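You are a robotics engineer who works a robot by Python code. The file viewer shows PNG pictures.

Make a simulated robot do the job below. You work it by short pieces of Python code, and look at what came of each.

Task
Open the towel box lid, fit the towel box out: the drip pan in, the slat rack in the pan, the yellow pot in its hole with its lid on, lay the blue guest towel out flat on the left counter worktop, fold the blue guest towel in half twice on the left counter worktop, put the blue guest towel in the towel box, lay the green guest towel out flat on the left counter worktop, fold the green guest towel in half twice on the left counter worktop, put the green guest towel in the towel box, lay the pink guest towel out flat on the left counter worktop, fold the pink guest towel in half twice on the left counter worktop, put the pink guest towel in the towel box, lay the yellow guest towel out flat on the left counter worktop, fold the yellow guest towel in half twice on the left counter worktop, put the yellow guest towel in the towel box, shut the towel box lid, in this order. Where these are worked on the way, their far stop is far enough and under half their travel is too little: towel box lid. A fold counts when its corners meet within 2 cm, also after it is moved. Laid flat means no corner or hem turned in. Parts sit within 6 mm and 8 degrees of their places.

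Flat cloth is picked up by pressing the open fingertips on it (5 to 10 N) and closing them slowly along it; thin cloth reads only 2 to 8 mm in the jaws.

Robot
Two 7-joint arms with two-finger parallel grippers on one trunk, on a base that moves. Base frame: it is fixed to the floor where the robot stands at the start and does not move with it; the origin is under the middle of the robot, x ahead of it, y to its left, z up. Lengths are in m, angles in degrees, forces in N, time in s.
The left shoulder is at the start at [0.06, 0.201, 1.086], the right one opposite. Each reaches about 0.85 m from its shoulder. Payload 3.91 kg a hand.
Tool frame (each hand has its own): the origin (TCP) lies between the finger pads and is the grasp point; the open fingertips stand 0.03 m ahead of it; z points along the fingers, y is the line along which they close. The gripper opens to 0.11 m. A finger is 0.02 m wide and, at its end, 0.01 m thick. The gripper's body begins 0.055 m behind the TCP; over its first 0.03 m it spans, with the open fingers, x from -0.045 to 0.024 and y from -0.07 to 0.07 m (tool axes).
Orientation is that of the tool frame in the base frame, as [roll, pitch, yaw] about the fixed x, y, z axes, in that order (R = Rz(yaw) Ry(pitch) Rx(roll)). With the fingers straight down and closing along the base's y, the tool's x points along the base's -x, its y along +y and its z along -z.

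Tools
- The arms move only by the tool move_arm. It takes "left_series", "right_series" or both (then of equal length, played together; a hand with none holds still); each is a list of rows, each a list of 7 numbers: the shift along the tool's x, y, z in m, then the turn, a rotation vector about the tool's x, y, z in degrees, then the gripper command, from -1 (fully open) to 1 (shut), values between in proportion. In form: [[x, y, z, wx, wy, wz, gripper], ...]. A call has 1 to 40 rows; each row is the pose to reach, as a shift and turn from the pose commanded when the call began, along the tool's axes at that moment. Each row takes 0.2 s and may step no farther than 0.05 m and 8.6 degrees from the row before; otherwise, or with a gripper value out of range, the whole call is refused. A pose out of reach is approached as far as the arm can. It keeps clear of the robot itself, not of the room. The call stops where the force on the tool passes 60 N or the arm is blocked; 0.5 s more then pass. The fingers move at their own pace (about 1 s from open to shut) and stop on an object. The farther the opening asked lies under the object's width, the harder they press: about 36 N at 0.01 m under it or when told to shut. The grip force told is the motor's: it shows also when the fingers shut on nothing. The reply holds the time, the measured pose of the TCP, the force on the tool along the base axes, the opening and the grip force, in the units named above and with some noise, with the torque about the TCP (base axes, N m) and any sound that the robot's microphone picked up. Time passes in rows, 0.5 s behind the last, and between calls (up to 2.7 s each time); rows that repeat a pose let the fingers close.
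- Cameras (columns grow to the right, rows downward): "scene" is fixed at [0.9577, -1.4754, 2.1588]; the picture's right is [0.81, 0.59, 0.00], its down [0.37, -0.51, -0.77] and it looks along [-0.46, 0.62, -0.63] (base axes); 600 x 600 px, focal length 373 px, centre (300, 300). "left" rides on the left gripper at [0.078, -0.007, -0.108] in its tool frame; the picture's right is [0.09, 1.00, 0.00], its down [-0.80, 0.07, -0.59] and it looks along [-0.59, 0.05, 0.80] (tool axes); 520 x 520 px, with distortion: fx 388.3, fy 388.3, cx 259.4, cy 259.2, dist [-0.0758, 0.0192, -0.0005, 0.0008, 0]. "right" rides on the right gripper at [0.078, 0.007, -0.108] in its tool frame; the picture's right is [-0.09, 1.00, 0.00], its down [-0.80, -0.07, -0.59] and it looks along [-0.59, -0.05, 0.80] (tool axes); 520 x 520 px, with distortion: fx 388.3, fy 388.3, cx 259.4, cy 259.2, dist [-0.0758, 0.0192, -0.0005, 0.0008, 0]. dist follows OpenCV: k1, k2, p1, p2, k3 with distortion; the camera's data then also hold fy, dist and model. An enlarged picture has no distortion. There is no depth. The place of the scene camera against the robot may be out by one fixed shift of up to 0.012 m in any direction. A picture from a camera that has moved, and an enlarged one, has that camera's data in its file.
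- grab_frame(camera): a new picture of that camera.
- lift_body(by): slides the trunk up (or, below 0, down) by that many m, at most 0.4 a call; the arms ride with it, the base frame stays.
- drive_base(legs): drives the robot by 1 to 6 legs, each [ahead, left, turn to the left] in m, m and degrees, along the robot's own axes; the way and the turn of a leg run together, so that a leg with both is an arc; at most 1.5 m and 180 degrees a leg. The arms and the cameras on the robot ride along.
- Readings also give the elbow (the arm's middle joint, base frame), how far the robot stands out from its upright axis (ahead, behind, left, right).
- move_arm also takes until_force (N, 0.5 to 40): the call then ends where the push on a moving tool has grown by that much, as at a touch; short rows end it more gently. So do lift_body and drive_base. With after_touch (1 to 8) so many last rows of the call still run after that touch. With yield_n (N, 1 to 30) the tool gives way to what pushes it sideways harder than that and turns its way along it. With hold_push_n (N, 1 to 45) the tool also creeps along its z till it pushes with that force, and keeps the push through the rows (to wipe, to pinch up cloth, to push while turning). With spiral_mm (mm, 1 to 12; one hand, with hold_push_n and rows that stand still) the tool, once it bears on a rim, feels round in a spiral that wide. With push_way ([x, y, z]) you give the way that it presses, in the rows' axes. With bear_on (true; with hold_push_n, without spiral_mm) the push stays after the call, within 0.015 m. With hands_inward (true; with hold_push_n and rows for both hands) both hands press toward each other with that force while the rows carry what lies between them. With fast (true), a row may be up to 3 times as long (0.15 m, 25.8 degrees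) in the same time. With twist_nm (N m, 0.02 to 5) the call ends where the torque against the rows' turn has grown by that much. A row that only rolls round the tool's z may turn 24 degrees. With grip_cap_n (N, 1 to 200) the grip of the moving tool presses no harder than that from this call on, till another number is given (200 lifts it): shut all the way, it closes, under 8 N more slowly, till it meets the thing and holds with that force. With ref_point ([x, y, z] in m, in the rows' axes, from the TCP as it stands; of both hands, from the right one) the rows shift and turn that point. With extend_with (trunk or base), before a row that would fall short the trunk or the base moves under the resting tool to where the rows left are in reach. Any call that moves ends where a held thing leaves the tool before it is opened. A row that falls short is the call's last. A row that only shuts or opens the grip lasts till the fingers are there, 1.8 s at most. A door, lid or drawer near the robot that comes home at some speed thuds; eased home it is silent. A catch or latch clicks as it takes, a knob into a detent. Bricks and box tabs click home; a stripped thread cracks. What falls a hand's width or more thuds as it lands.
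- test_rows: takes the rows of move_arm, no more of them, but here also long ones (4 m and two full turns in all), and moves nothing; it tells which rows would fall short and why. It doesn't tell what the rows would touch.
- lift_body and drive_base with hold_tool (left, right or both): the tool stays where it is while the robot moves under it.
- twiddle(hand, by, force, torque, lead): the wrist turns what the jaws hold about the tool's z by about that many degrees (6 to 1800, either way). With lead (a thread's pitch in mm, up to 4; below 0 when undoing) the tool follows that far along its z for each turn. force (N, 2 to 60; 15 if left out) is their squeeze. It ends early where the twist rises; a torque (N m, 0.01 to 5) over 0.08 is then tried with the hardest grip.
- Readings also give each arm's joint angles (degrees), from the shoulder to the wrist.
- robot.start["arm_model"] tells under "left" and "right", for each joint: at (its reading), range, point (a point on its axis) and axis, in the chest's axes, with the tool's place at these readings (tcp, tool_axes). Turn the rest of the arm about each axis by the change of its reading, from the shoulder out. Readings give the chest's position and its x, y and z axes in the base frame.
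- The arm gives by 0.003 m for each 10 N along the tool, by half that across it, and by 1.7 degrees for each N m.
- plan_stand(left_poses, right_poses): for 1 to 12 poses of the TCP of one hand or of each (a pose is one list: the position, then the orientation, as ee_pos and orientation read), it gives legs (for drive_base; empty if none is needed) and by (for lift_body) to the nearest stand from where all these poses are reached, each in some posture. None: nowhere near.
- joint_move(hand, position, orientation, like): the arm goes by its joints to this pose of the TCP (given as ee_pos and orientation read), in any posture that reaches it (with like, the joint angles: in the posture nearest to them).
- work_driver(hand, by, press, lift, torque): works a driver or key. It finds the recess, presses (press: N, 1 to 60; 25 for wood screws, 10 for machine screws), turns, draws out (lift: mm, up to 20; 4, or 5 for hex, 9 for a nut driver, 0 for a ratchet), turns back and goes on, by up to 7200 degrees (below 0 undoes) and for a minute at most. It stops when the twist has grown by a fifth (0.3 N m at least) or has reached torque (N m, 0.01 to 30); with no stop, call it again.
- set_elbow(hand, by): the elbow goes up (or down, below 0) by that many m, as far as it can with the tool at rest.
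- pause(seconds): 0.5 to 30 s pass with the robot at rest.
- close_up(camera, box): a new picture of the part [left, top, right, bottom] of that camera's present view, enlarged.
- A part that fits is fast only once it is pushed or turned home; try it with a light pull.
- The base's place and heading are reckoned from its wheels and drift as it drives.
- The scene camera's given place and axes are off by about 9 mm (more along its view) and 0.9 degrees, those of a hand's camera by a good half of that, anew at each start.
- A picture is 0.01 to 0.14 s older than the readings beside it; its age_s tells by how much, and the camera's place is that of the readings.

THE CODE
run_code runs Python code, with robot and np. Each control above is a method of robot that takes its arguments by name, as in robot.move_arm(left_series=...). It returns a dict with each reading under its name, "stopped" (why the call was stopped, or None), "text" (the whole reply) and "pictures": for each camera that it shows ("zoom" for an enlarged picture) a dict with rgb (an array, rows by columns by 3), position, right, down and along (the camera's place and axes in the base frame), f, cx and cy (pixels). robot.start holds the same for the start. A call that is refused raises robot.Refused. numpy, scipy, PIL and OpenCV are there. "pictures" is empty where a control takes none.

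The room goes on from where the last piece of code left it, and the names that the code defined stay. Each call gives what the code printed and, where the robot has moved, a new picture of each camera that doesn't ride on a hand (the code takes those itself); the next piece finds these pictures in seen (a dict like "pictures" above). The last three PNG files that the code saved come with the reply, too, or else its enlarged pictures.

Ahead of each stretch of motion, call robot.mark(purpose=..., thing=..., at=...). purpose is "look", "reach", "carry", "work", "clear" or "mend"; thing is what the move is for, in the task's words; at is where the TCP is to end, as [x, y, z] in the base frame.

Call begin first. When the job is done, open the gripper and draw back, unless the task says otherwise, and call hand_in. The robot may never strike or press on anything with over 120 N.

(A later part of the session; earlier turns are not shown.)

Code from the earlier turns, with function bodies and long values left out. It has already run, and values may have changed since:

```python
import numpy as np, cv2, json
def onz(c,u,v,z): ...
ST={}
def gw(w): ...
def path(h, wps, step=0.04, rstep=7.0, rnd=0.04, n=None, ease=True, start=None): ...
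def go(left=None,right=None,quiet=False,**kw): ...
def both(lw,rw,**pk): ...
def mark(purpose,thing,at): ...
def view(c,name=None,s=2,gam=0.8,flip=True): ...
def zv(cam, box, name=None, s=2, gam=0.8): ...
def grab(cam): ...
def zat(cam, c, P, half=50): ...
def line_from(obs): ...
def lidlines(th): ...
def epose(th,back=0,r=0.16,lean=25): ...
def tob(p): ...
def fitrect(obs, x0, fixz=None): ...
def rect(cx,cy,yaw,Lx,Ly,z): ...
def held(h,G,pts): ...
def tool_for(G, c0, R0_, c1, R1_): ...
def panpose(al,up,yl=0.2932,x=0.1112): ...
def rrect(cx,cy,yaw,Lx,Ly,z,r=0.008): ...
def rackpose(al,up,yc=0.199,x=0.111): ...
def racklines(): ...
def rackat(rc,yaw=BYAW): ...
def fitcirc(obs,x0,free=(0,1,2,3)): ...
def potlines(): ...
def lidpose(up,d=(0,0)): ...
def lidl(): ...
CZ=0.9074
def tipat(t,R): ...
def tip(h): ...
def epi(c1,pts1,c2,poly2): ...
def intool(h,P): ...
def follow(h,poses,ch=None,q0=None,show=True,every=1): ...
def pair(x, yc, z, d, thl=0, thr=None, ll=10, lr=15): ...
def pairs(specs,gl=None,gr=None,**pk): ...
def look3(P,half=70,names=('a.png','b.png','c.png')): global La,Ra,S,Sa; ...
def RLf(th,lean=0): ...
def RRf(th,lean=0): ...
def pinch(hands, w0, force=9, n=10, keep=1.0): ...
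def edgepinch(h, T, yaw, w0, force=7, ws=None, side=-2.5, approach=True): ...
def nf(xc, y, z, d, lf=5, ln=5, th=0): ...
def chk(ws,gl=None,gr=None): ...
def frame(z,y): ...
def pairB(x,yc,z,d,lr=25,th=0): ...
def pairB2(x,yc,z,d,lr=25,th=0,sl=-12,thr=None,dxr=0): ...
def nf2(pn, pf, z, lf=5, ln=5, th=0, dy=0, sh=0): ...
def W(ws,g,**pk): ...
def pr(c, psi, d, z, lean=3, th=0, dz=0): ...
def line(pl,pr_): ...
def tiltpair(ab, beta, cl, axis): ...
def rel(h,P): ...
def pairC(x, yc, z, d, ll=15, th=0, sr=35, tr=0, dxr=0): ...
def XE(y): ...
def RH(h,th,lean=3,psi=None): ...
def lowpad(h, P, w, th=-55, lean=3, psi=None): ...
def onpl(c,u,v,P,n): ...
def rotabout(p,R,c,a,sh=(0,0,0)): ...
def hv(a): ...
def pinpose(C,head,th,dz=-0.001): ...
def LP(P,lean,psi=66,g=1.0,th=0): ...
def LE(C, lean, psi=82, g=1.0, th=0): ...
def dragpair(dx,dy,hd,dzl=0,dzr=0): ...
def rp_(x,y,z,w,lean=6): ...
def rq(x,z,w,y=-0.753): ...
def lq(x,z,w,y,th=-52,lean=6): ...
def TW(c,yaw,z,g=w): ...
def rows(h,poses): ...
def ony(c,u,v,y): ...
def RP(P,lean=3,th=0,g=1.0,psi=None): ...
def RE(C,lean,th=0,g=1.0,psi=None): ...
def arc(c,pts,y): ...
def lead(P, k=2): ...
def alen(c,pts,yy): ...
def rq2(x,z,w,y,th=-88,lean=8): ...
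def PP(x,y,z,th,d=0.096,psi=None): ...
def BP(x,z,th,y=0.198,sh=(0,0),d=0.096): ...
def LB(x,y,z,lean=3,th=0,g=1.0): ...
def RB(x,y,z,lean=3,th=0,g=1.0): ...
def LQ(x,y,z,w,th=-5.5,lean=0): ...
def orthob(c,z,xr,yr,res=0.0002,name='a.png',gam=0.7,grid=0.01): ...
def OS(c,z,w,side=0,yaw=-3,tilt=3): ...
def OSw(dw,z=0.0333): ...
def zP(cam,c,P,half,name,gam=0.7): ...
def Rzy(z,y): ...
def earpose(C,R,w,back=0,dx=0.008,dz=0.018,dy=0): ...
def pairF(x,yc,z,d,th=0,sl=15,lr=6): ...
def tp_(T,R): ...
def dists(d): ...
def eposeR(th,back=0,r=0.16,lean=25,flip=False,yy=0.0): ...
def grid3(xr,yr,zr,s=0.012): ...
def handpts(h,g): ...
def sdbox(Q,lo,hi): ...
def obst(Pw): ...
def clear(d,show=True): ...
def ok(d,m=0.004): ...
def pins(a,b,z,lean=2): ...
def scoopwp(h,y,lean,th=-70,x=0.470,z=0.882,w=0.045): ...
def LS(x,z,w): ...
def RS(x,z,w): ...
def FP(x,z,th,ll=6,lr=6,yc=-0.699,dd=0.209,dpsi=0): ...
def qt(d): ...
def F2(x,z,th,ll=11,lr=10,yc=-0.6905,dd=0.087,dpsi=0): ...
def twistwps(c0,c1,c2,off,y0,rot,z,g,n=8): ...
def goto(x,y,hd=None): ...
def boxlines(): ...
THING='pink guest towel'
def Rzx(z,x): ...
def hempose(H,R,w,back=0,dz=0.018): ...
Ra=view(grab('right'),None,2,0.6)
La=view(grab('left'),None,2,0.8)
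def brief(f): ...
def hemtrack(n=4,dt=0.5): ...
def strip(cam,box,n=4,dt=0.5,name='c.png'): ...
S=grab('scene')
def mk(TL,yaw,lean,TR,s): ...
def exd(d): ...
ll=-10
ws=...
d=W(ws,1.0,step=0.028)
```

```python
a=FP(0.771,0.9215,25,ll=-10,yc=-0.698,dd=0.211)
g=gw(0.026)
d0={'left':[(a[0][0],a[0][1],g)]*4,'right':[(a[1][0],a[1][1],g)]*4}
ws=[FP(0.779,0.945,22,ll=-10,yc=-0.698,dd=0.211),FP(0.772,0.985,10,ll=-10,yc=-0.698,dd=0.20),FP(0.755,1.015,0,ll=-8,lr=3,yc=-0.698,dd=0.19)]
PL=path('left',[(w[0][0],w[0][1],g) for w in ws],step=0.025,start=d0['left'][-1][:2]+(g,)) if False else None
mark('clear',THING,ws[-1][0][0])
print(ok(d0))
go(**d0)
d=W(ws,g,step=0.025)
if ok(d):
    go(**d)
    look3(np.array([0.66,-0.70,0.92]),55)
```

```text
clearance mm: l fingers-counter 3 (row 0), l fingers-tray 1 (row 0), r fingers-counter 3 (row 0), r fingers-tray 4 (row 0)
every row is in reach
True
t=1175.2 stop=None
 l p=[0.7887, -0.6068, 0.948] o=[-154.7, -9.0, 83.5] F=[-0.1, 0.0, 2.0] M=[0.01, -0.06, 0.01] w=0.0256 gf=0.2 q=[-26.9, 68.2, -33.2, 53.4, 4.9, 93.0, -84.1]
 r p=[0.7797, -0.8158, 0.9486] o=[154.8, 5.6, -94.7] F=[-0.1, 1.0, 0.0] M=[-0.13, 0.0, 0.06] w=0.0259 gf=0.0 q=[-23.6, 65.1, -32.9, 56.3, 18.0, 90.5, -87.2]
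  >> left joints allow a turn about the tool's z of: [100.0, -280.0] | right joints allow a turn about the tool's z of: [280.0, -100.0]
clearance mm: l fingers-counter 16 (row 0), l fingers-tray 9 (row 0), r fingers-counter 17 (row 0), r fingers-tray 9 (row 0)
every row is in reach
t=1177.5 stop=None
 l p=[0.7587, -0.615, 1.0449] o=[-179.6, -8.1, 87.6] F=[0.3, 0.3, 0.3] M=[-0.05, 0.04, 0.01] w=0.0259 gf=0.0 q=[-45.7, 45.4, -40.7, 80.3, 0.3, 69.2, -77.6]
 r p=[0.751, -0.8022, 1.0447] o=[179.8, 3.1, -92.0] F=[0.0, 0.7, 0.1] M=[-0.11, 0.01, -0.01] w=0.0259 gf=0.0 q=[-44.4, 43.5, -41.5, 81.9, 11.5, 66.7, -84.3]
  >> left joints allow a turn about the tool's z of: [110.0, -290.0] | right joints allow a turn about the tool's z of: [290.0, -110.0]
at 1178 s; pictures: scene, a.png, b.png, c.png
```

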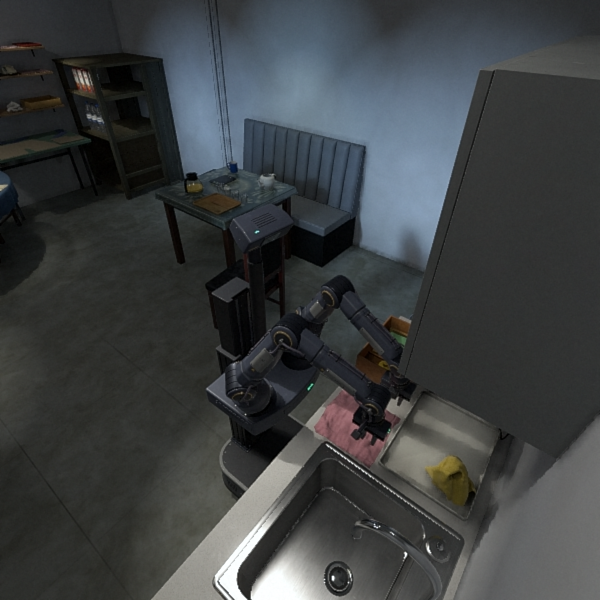

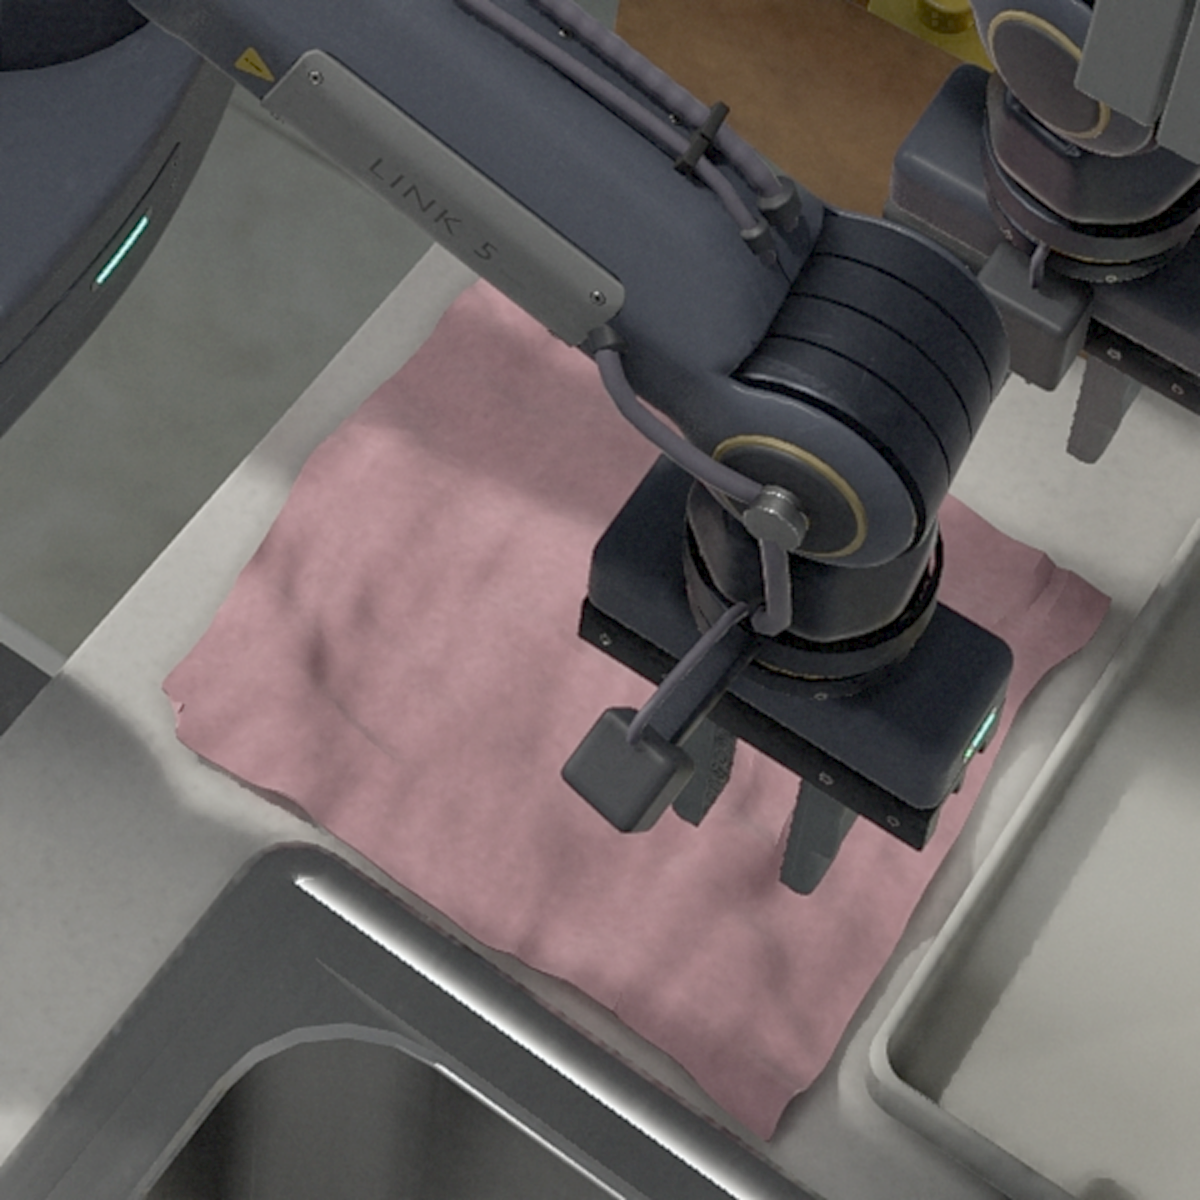

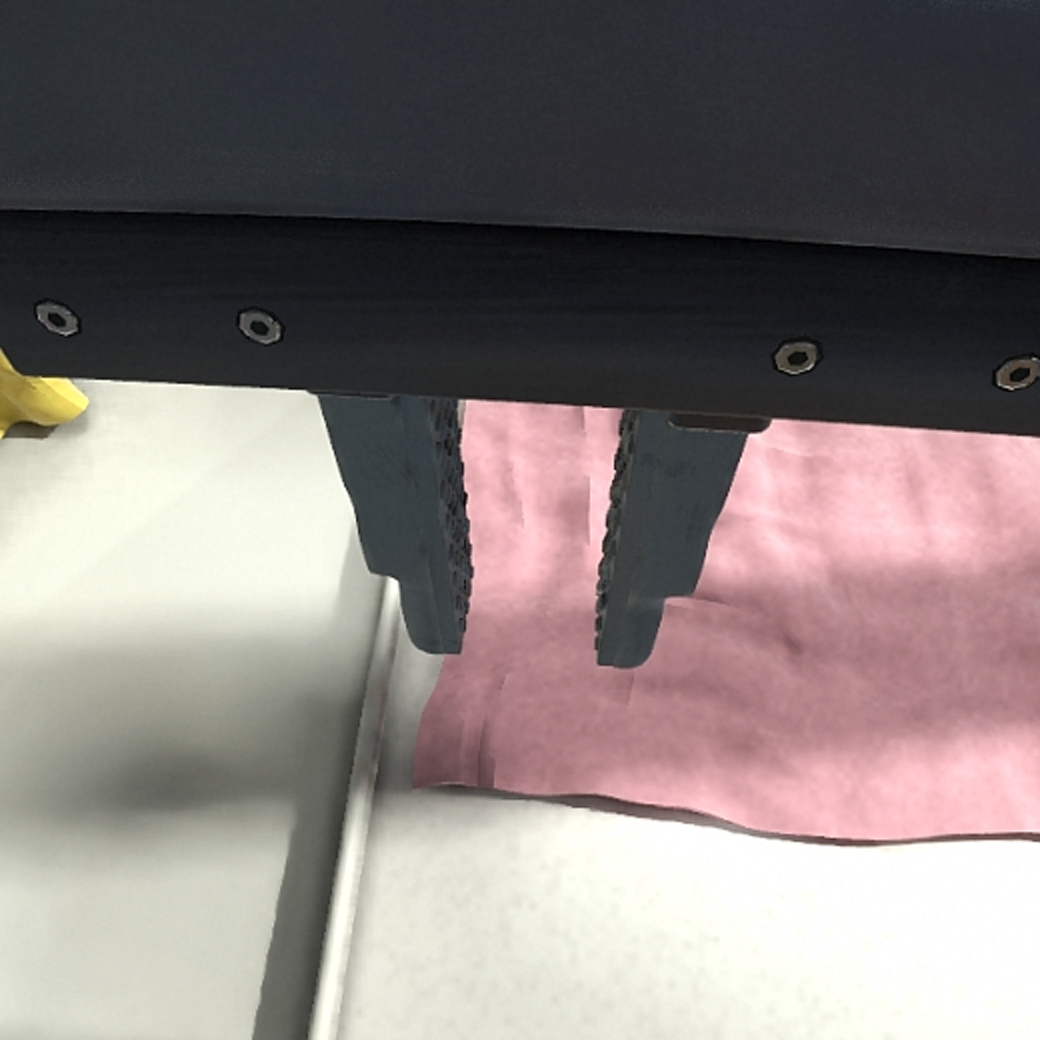

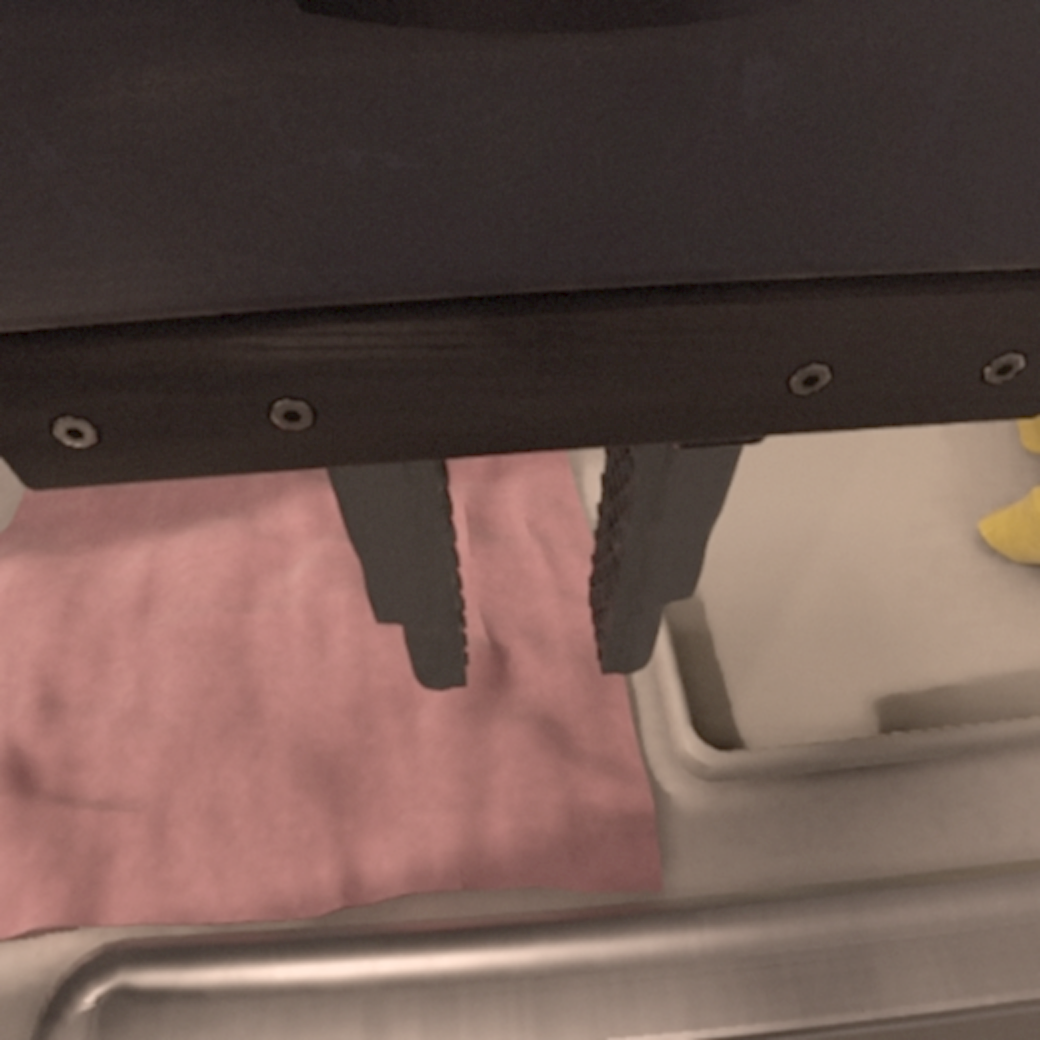

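```python
FLp=onz(La,413,787,CZ+0.002); FRp=onz(Ra,662,890,CZ+0.002); print(FLp,FRp)
mark('reach',THING,[0.575,-0.63,1.045])
goto(0.06,-0.72)
print(ST['robot x, y, heading'])
look3(np.array([0.62,-0.70,0.92]),55)
```

```text
[ 0.7947 -0.5927  0.9094] [ 0.7869 -0.8286  0.9094]
t=1179.1 stop=None
 l p=[0.5792, -0.633, 1.0433] o=[-179.9, -8.0, 87.8] F=[0.3, 0.1, 0.5] M=[-0.02, 0.02, 0.02] w=0.0259 gf=0.1 q=[-45.6, 45.4, -40.7, 80.4, 0.3, 68.6, -77.5]
 r p=[0.5718, -0.8205, 1.0433] o=[179.6, 3.1, -91.9] F=[0.4, 0.9, 0.2] M=[-0.14, 0.06, -0.02] w=0.0259 gf=0.0 q=[-44.2, 43.8, -41.5, 81.6, 11.6, 66.7, -84.3]
[0.0589, -0.7148, -2.1] [0.57, 0.29, 0.3, 0.3] [0.0634, -0.7175, 1.0868]
[0.0589, -0.7148, -2.1]
at 1179 s; pictures: scene, a.png, b.png, c.png
```

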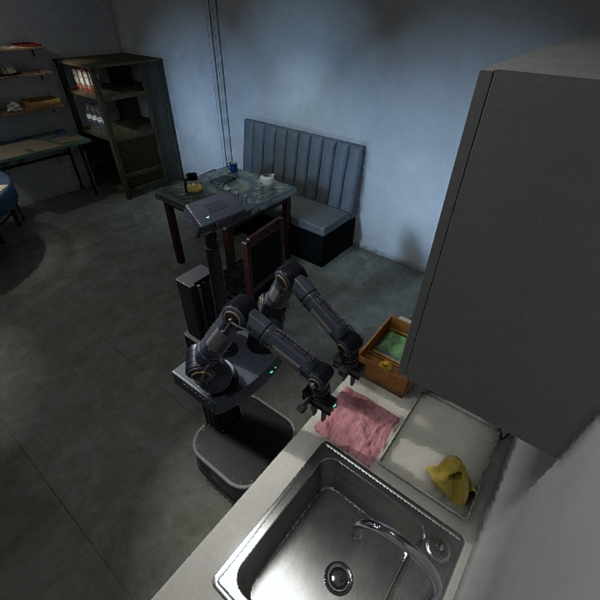

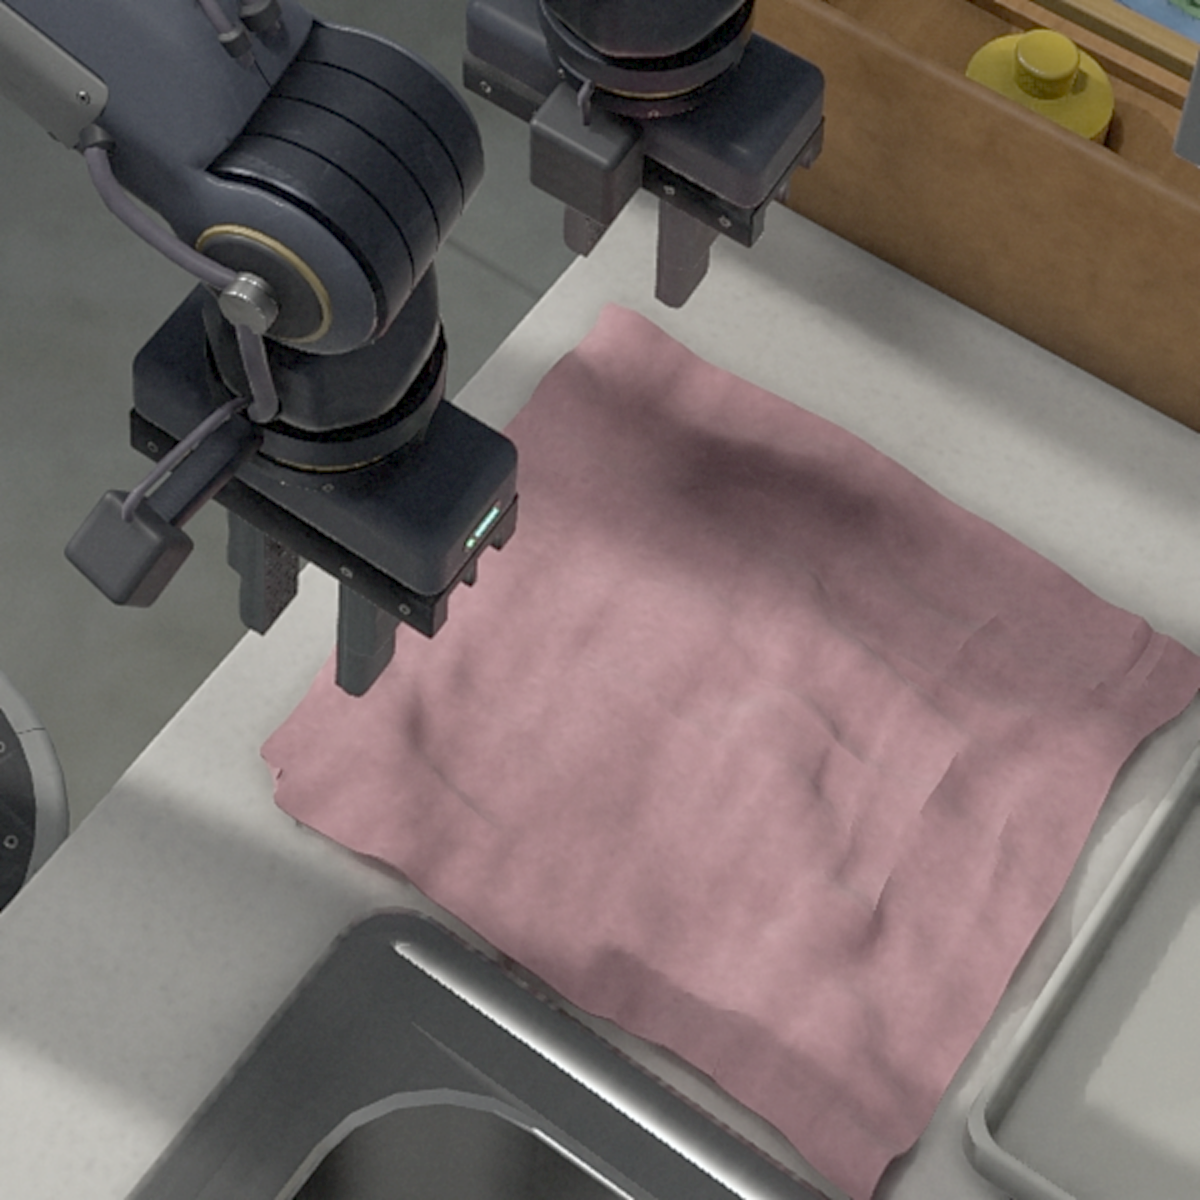

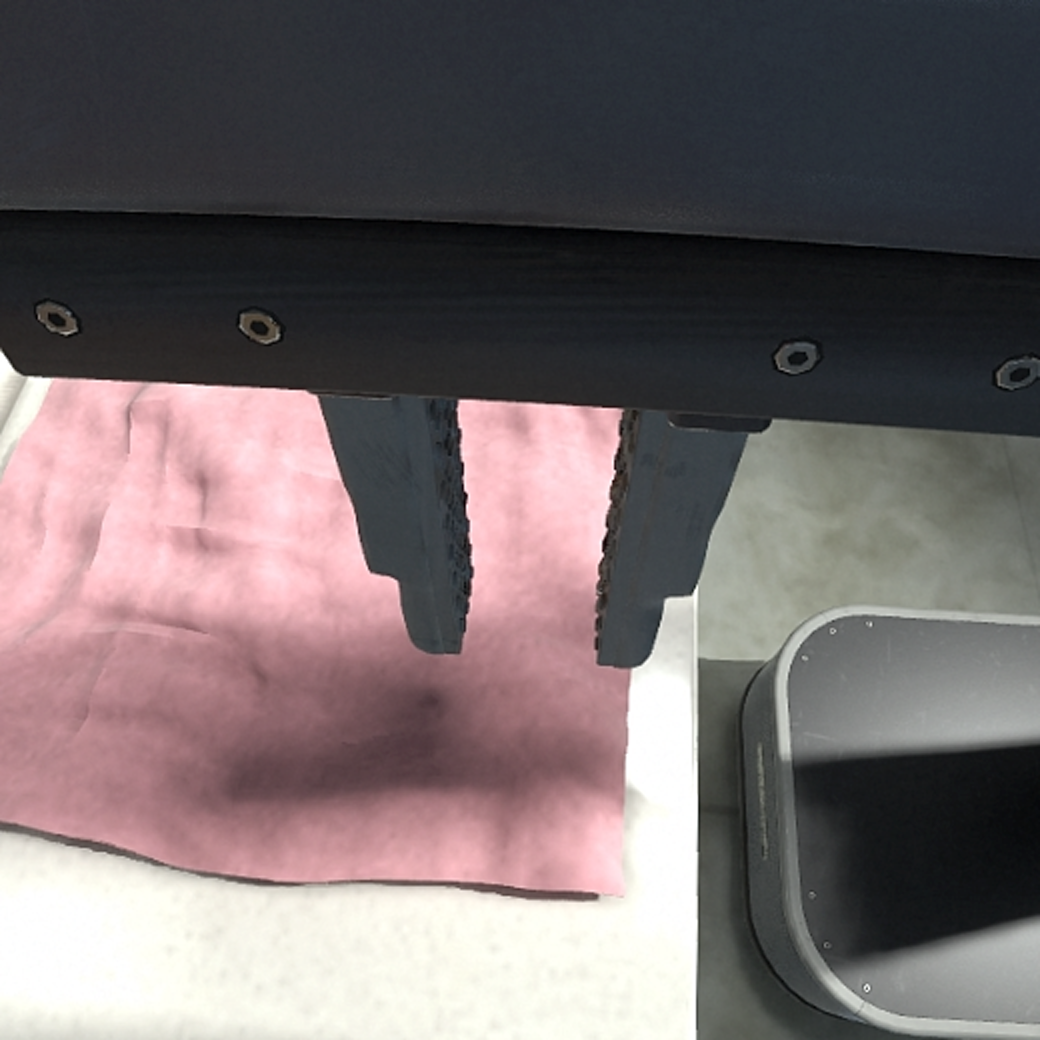

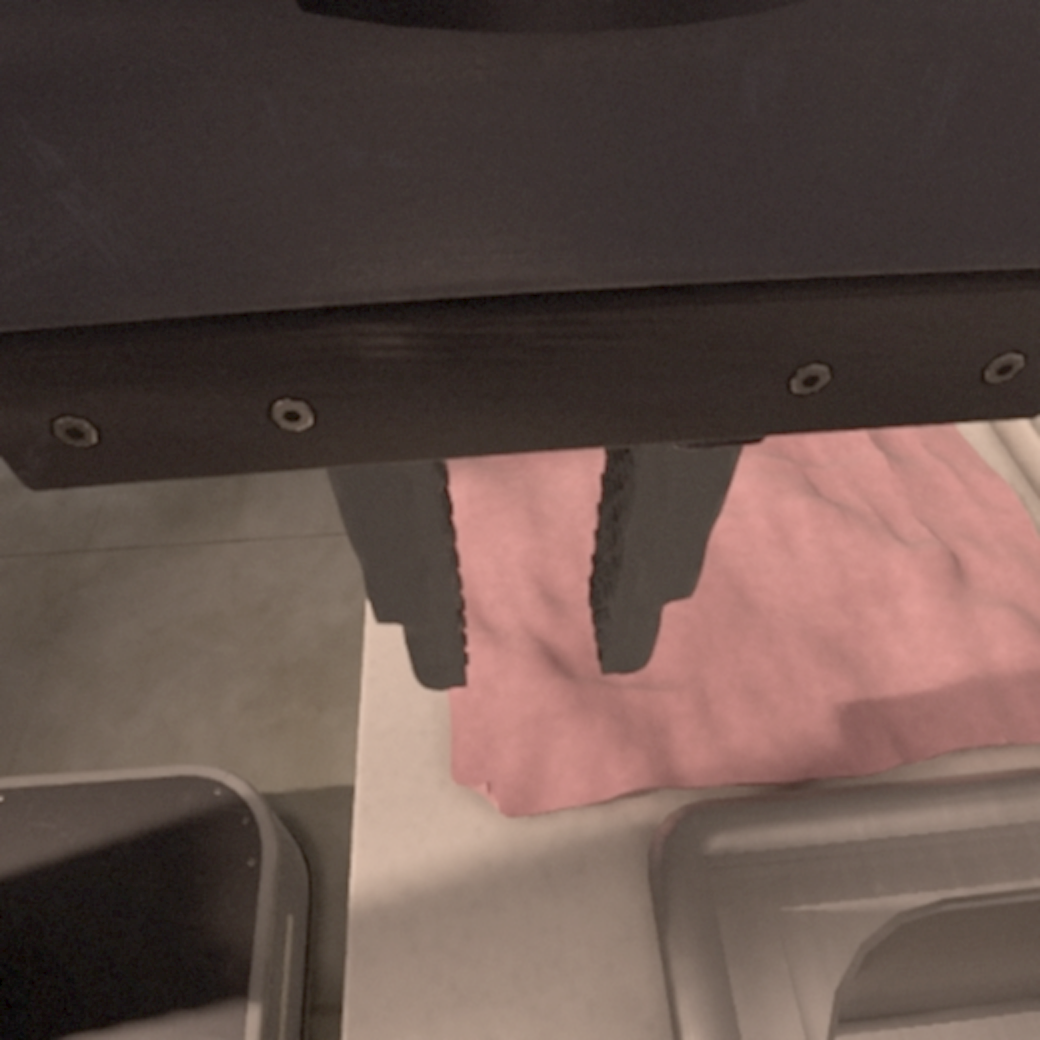

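```python
A=zv('right',(410,720,570,880),'a.png',2,0.8)
Pc=onz(Ra,485,797,CZ+0.002); print(Pc, onz(La,624,895,CZ+0.003), onz(Ra,452,778,CZ+0.002), onz(Ra,510,815,CZ+0.002))
Sz=zat('scene',S,Pc+np.array([0.008,0.005,-0.005]),9); Sv=view(Sz,'c.png',2,0.7,flip=False)
print('edge',onz(Ra,350,900,CZ),onz(Ra,364,640,CZ),onz(La,697,700,CZ),onz(La,698,1000,CZ),XE(-0.83),XE(-0.58))
```

```text
[ 0.558  -0.812   0.9094] [ 0.5495 -0.5821  0.9104] [ 0.548  -0.8044  0.9094] [ 0.5652 -0.8187  0.9094]
edge [ 0.5149 -0.8376  0.9074] [ 0.5194 -0.7475  0.9074] [ 0.5242 -0.6431  0.9074] [ 0.5281 -0.5549  0.9074] 0.5173599999999999 0.52786
at 1179 s; pictures: a.png, c.png
```

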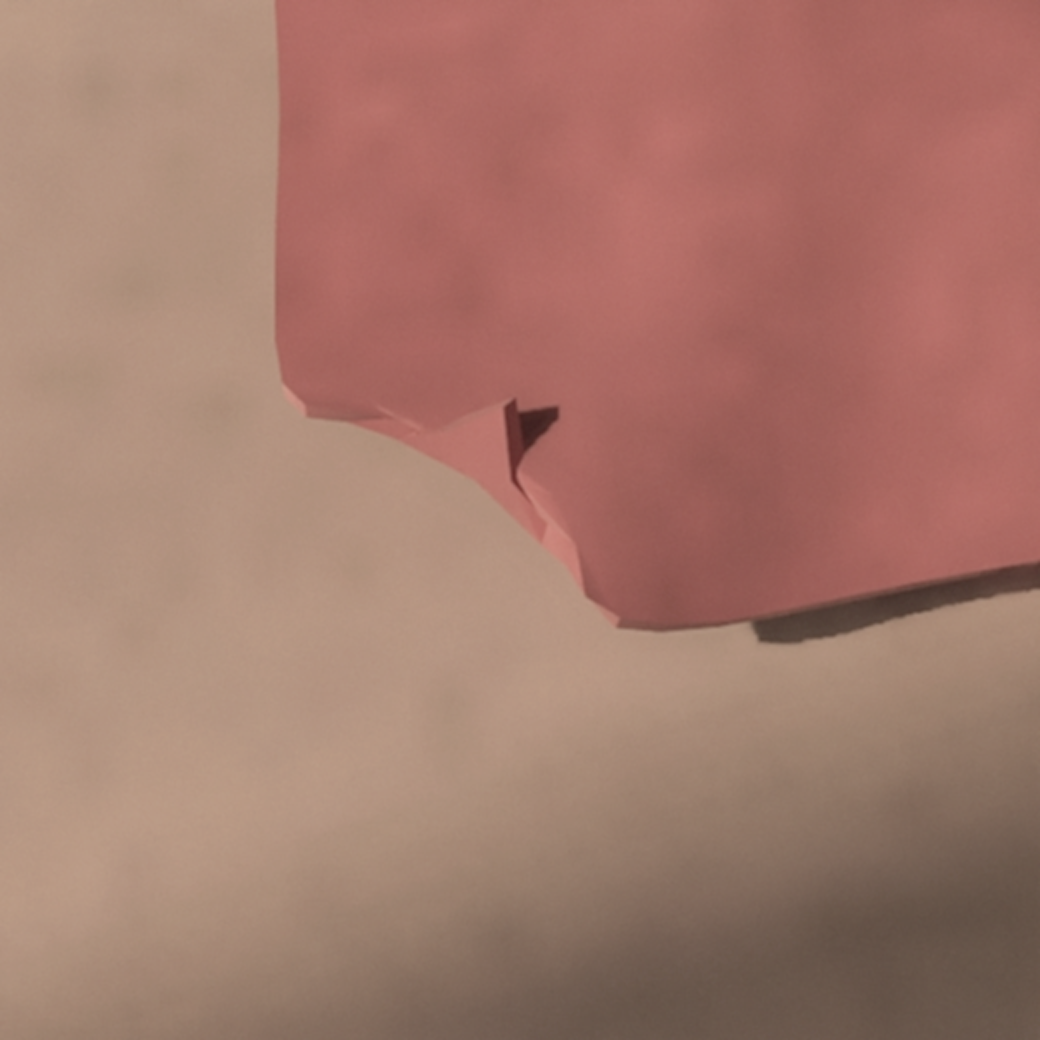

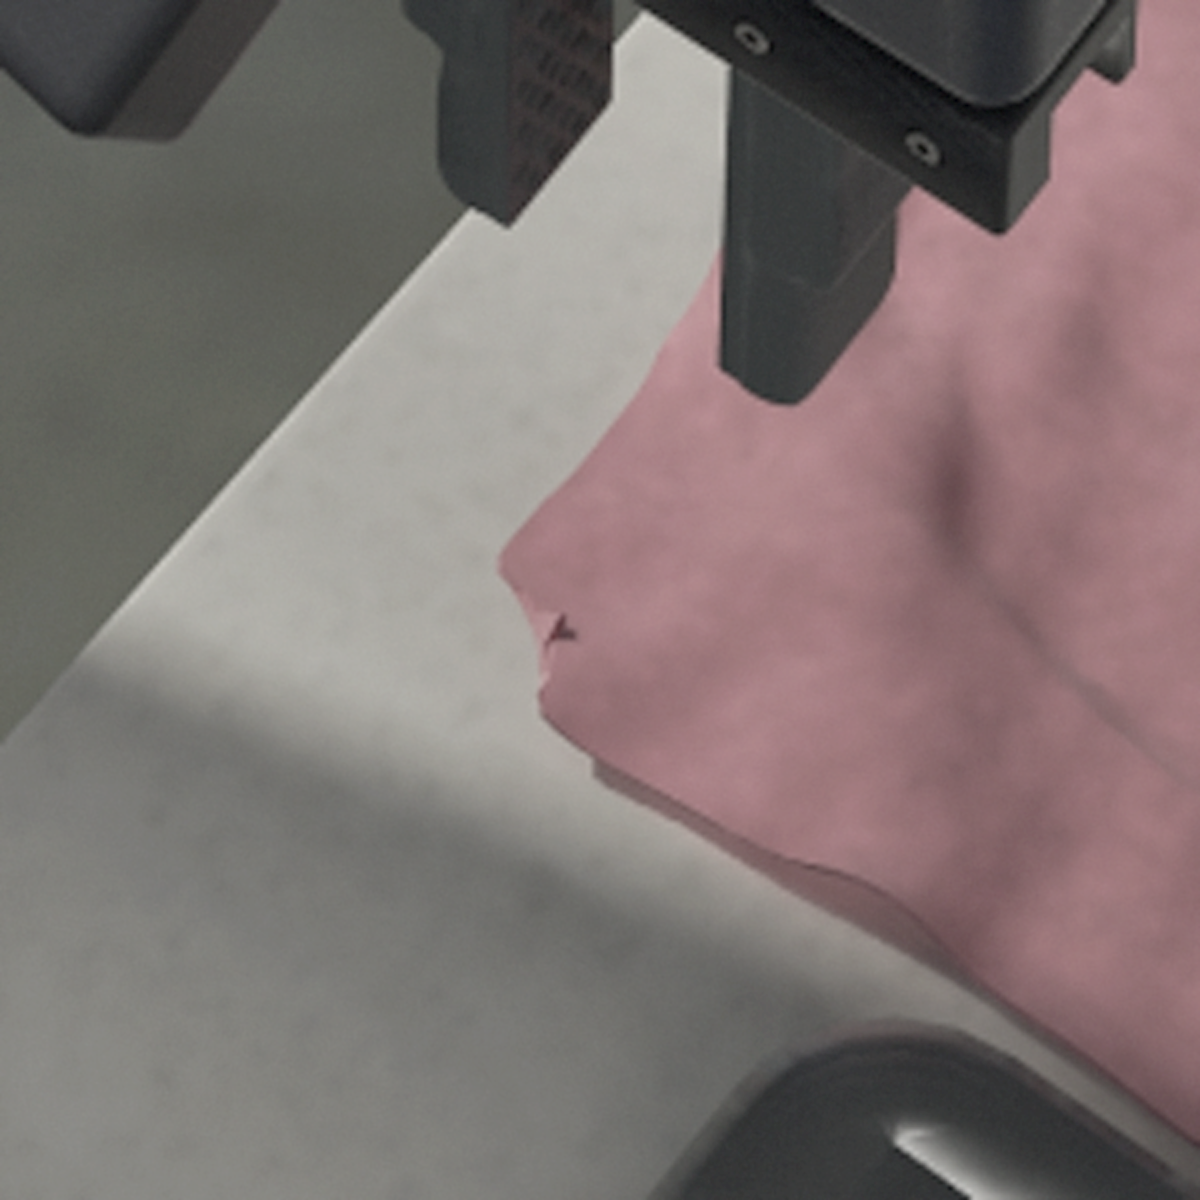

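```python
Cc=np.array([0.5575,-0.8112]); u=np.array([np.cos(np.radians(50)),np.sin(np.radians(50))])
def at(s,z): return np.r_[Cc+s*u,z]
lw=[LP(at(0.128,0.975),12,psi=62,g=gw(0.026)),LP(at(0.128,0.921),16,psi=50,g=gw(0.026))]
rw=[RP(at(0.022,0.975),3,g=gw(0.0005),psi=62),RP(at(0.028,0.921),1,g=gw(0.0005),psi=50)]
print(lw[-1],rw[-1])
d=both(lw,rw,step=0.025)
if ok(d):
    mark('reach',THING,rw[-1][0])
    go(**d)
    Ra=view(grab('right'),None,2,0.9)
    A=zv('right',(380,540,700,860),'a.png',2,0.8)
    S=grab('scene'); Sz=zat('scene',S,at(0.03,0.92)+np.array([0.008,0.005,-0.005]),22); Sv=view(Sz,'c.png',2,0.7,flip=False)
```

```text
(array([ 0.6451, -0.7068,  0.9498]), array([[ 0.6179,  0.766 , -0.1772],
       [ 0.7364, -0.6428, -0.2112],
       [-0.2756,  0.    , -0.9613]]), 0.5272727272727273) (array([ 0.5752, -0.7902,  0.951 ]), array([[-0.6427, -0.766 ,  0.0112],
       [-0.7659,  0.6428,  0.0134],
       [-0.0175,  0.    , -0.9998]]), 0.990909090909091)
clearance mm: l fingers-counter 11 (row 8), r fingers-counter 13 (row 8)
every row is in reach
t=1181.5 stop=None
 l p=[0.6432, -0.7071, 0.9515] o=[179.8, 15.9, 49.9] F=[0.1, 0.3, 0.8] M=[-0.02, -0.02, 0.03] w=0.0259 gf=0.0 q=[-21.9, 62.2, -17.1, 56.8, 10.5, 73.3, -118.1]
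 r p=[0.5734, -0.7897, 0.9517] o=[179.9, 1.2, -130.0] F=[0.5, 0.6, 0.0] M=[-0.09, 0.08, -0.01] w=0.0000 gf=27.8 q=[-47.7, 57.2, -46.7, 85.3, 23.5, 55.4, -50.7]
  >> left joints allow a turn about the tool's z of: [70.0, -310.0] | right joints allow a turn about the tool's z of: [210.0, -170.0]
at 1181 s; pictures: scene, a.png, c.png
```

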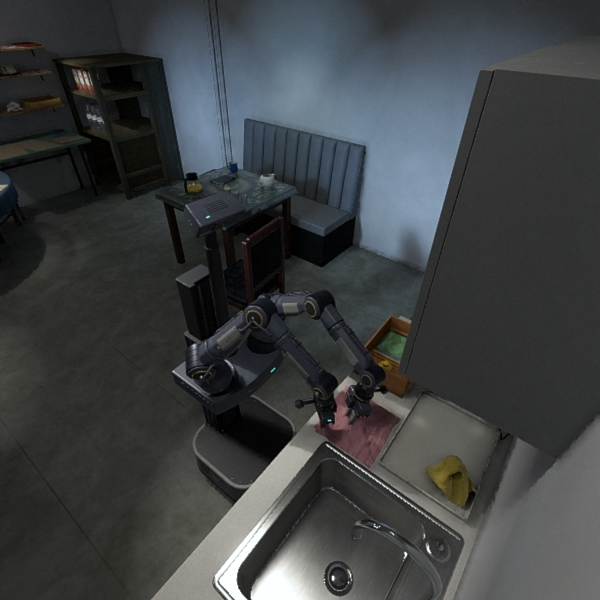

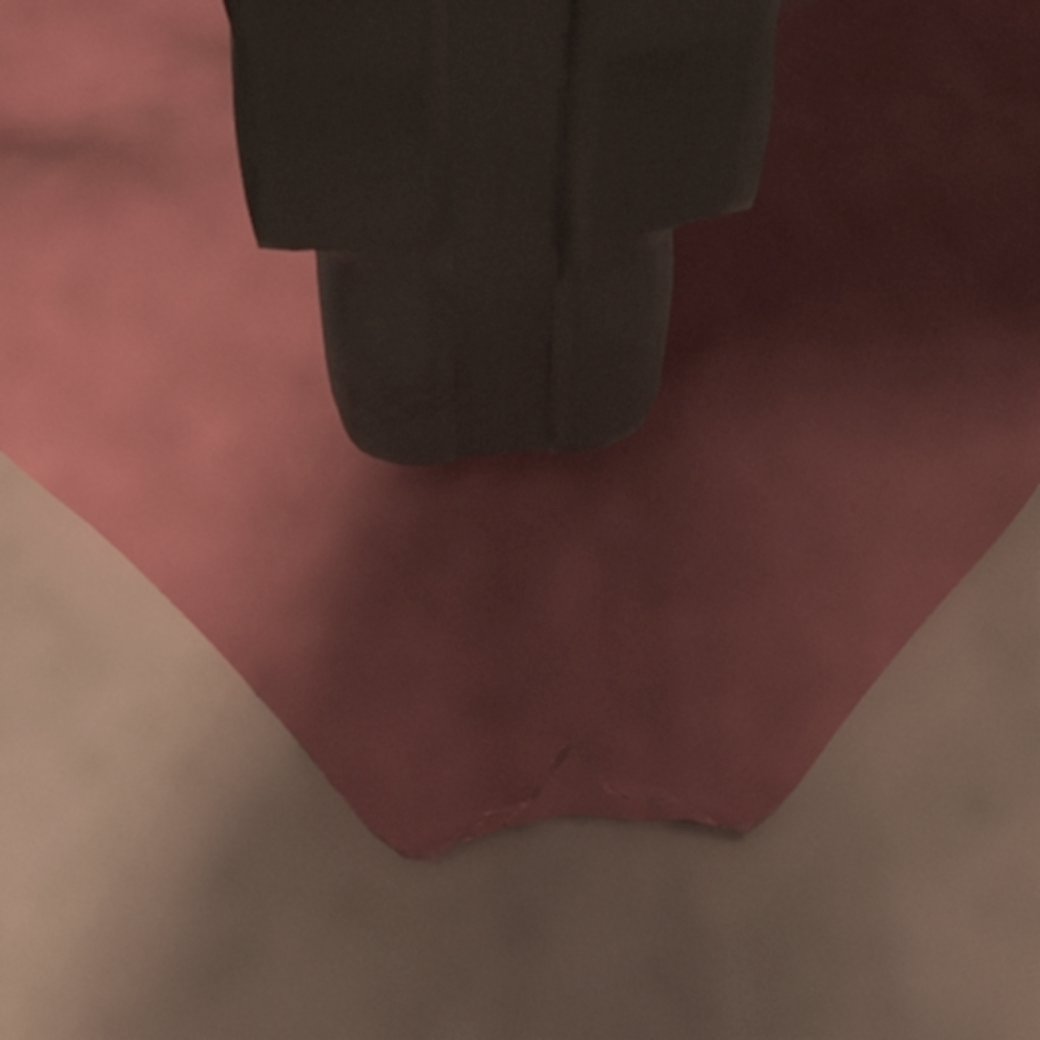

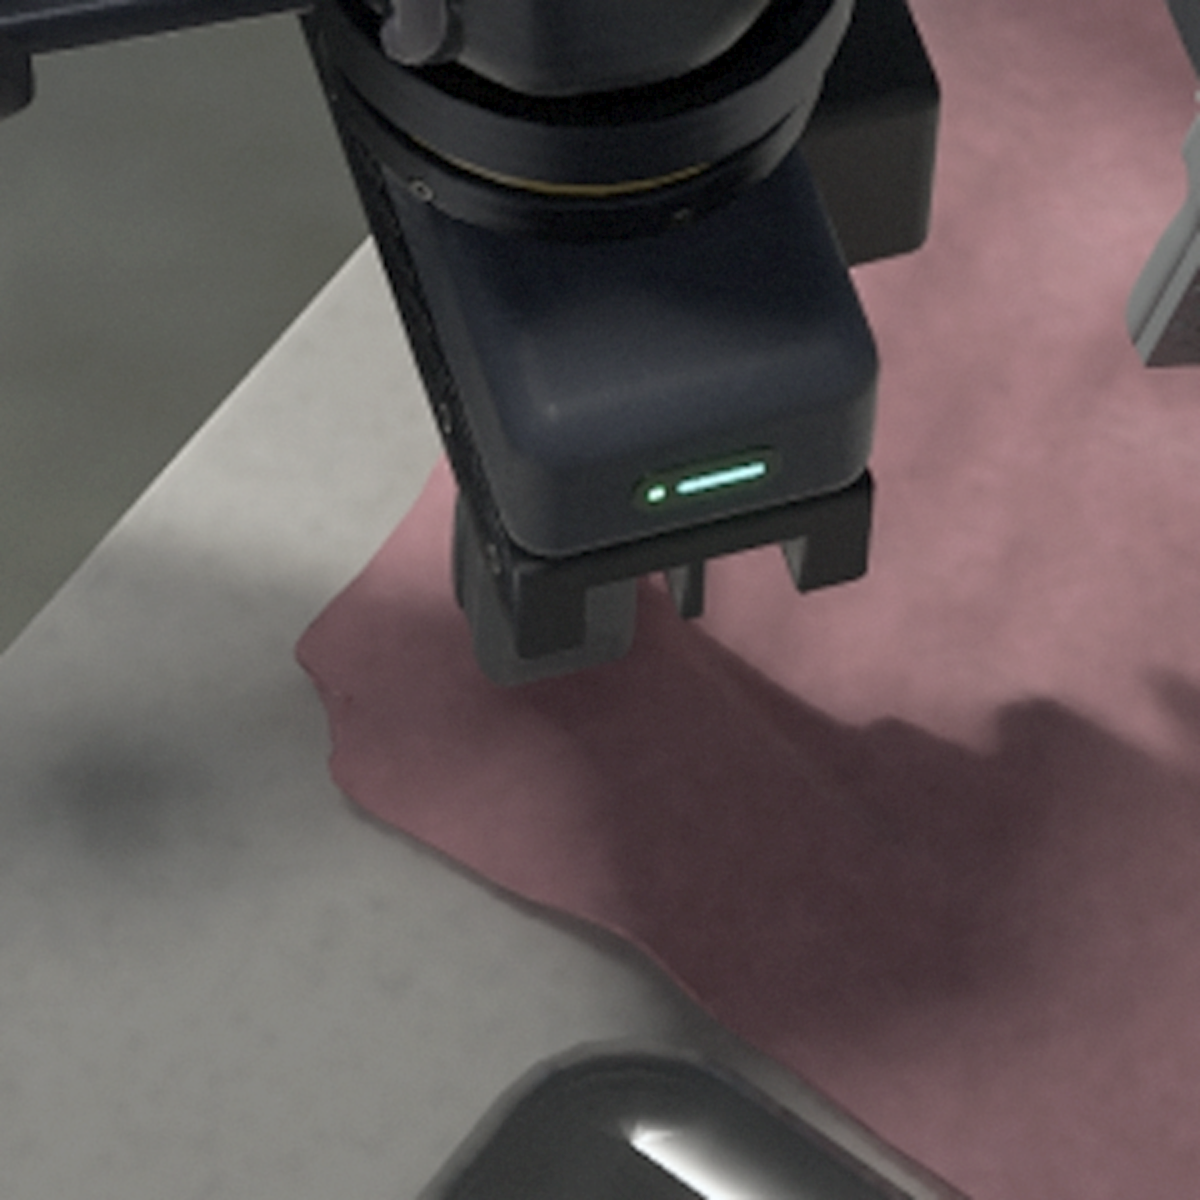

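```python
print(onz(A,570,745,CZ+0.007),onz(A,570,815,CZ+0.003))
lw=[LP(at(0.128,0.916),16,psi=50,g=gw(0.026)),LP(at(0.128,0.9125),16,psi=50,g=gw(0.026)),LP(at(0.128,0.9125),16,psi=50,g=gw(0.026))]
def atR(s,z): return np.r_[Cc+np.array([0.0015,-0.0012])+s*u,z]
rw=[RP(atR(0.028,0.915),1,g=gw(0.0005),psi=50),RP(atR(0.028,0.9108),1,g=gw(0.0005),psi=50),RP(atR(0.028,0.9108),1,g=gw(0.0005),psi=50)]
mark('work',THING,rw[-1][0])
go(left=lw,right=rw)
print(tip('left'),tip('right'))
```

```text
[ 0.5596 -0.8104  0.9144] [ 0.5575 -0.8125  0.9104]
t=1182.4 stop=None
 l p=[0.6432, -0.7066, 0.9429] o=[179.8, 15.9, 49.9] F=[0.3, 0.1, 2.2] M=[-0.01, -0.05, 0.01] w=0.0259 gf=0.0 q=[-21.5, 62.8, -16.9, 57.2, 10.5, 72.3, -118.4]
 r p=[0.5748, -0.7918, 0.9416] o=[179.9, 1.2, -130.0] F=[0.1, 0.9, 0.1] M=[-0.12, 0.03, -0.01] w=0.0000 gf=28.0 q=[-46.7, 58.0, -46.0, 85.5, 23.8, 54.2, -51.2]
  >> left joints allow a turn about the tool's z of: [70.0, -310.0] | right joints allow a turn about the tool's z of: [200.0, -170.0]
[ 0.638 -0.713  0.914] [ 0.5752 -0.7913  0.9116]
at 1182 s; pictures: scene
```

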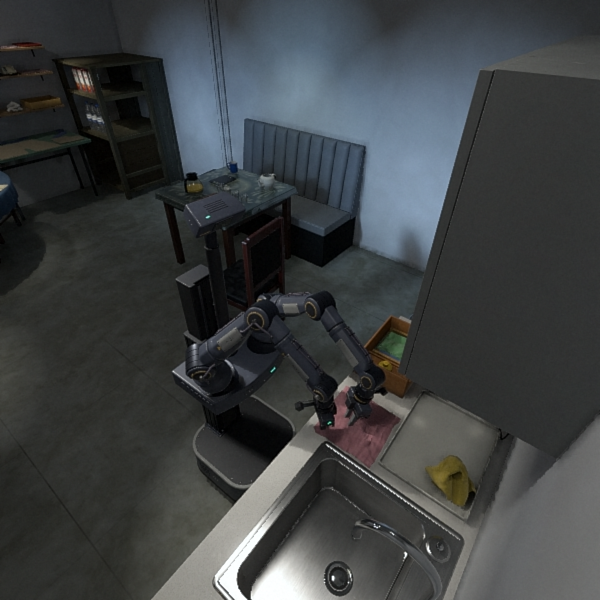

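```python
lw=[LP(at(0.128,0.9117),16,psi=50,g=gw(0.026))]*6
rw=[RP(atR(s,0.9095),1,g=gw(0.0005),psi=50) for s in (0.027,0.023,0.019,0.015,0.012,0.010)]
go(left=lw,right=rw)
print(tip('left'),tip('right'))
A=zv('right',(400,580,680,860),'a.png',2,0.6)
S=grab('scene'); Sz=zat('scene',S,at(0.01,0.915)+np.array([0.008,0.005,-0.005]),12); Sv=view(Sz,'c.png',2,0.6,flip=False)
```

```text
t=1183.9 stop=None
 l p=[0.6427, -0.7069, 0.9429] o=[179.8, 16.0, 49.9] F=[-0.6, -0.6, 3.6] M=[-0.01, -0.03, 0.01] w=0.0259 gf=0.1 q=[-21.5, 62.9, -16.9, 57.2, 10.5, 72.4, -118.4]
 r p=[0.5636, -0.8044, 0.9412] o=[180.0, 1.3, -129.9] F=[1.6, 2.6, 2.7] M=[-0.11, 0.02, -0.02] w=0.0000 gf=28.0 q=[-46.8, 56.0, -46.2, 89.1, 23.3, 52.2, -52.6]
  >> left joints allow a turn about the tool's z of: [70.0, -310.0] | right joints allow a turn about the tool's z of: [200.0, -170.0]
[ 0.6375 -0.7133  0.9141] [ 0.564  -0.8039  0.9112]
at 1184 s; pictures: scene, a.png, c.png
```

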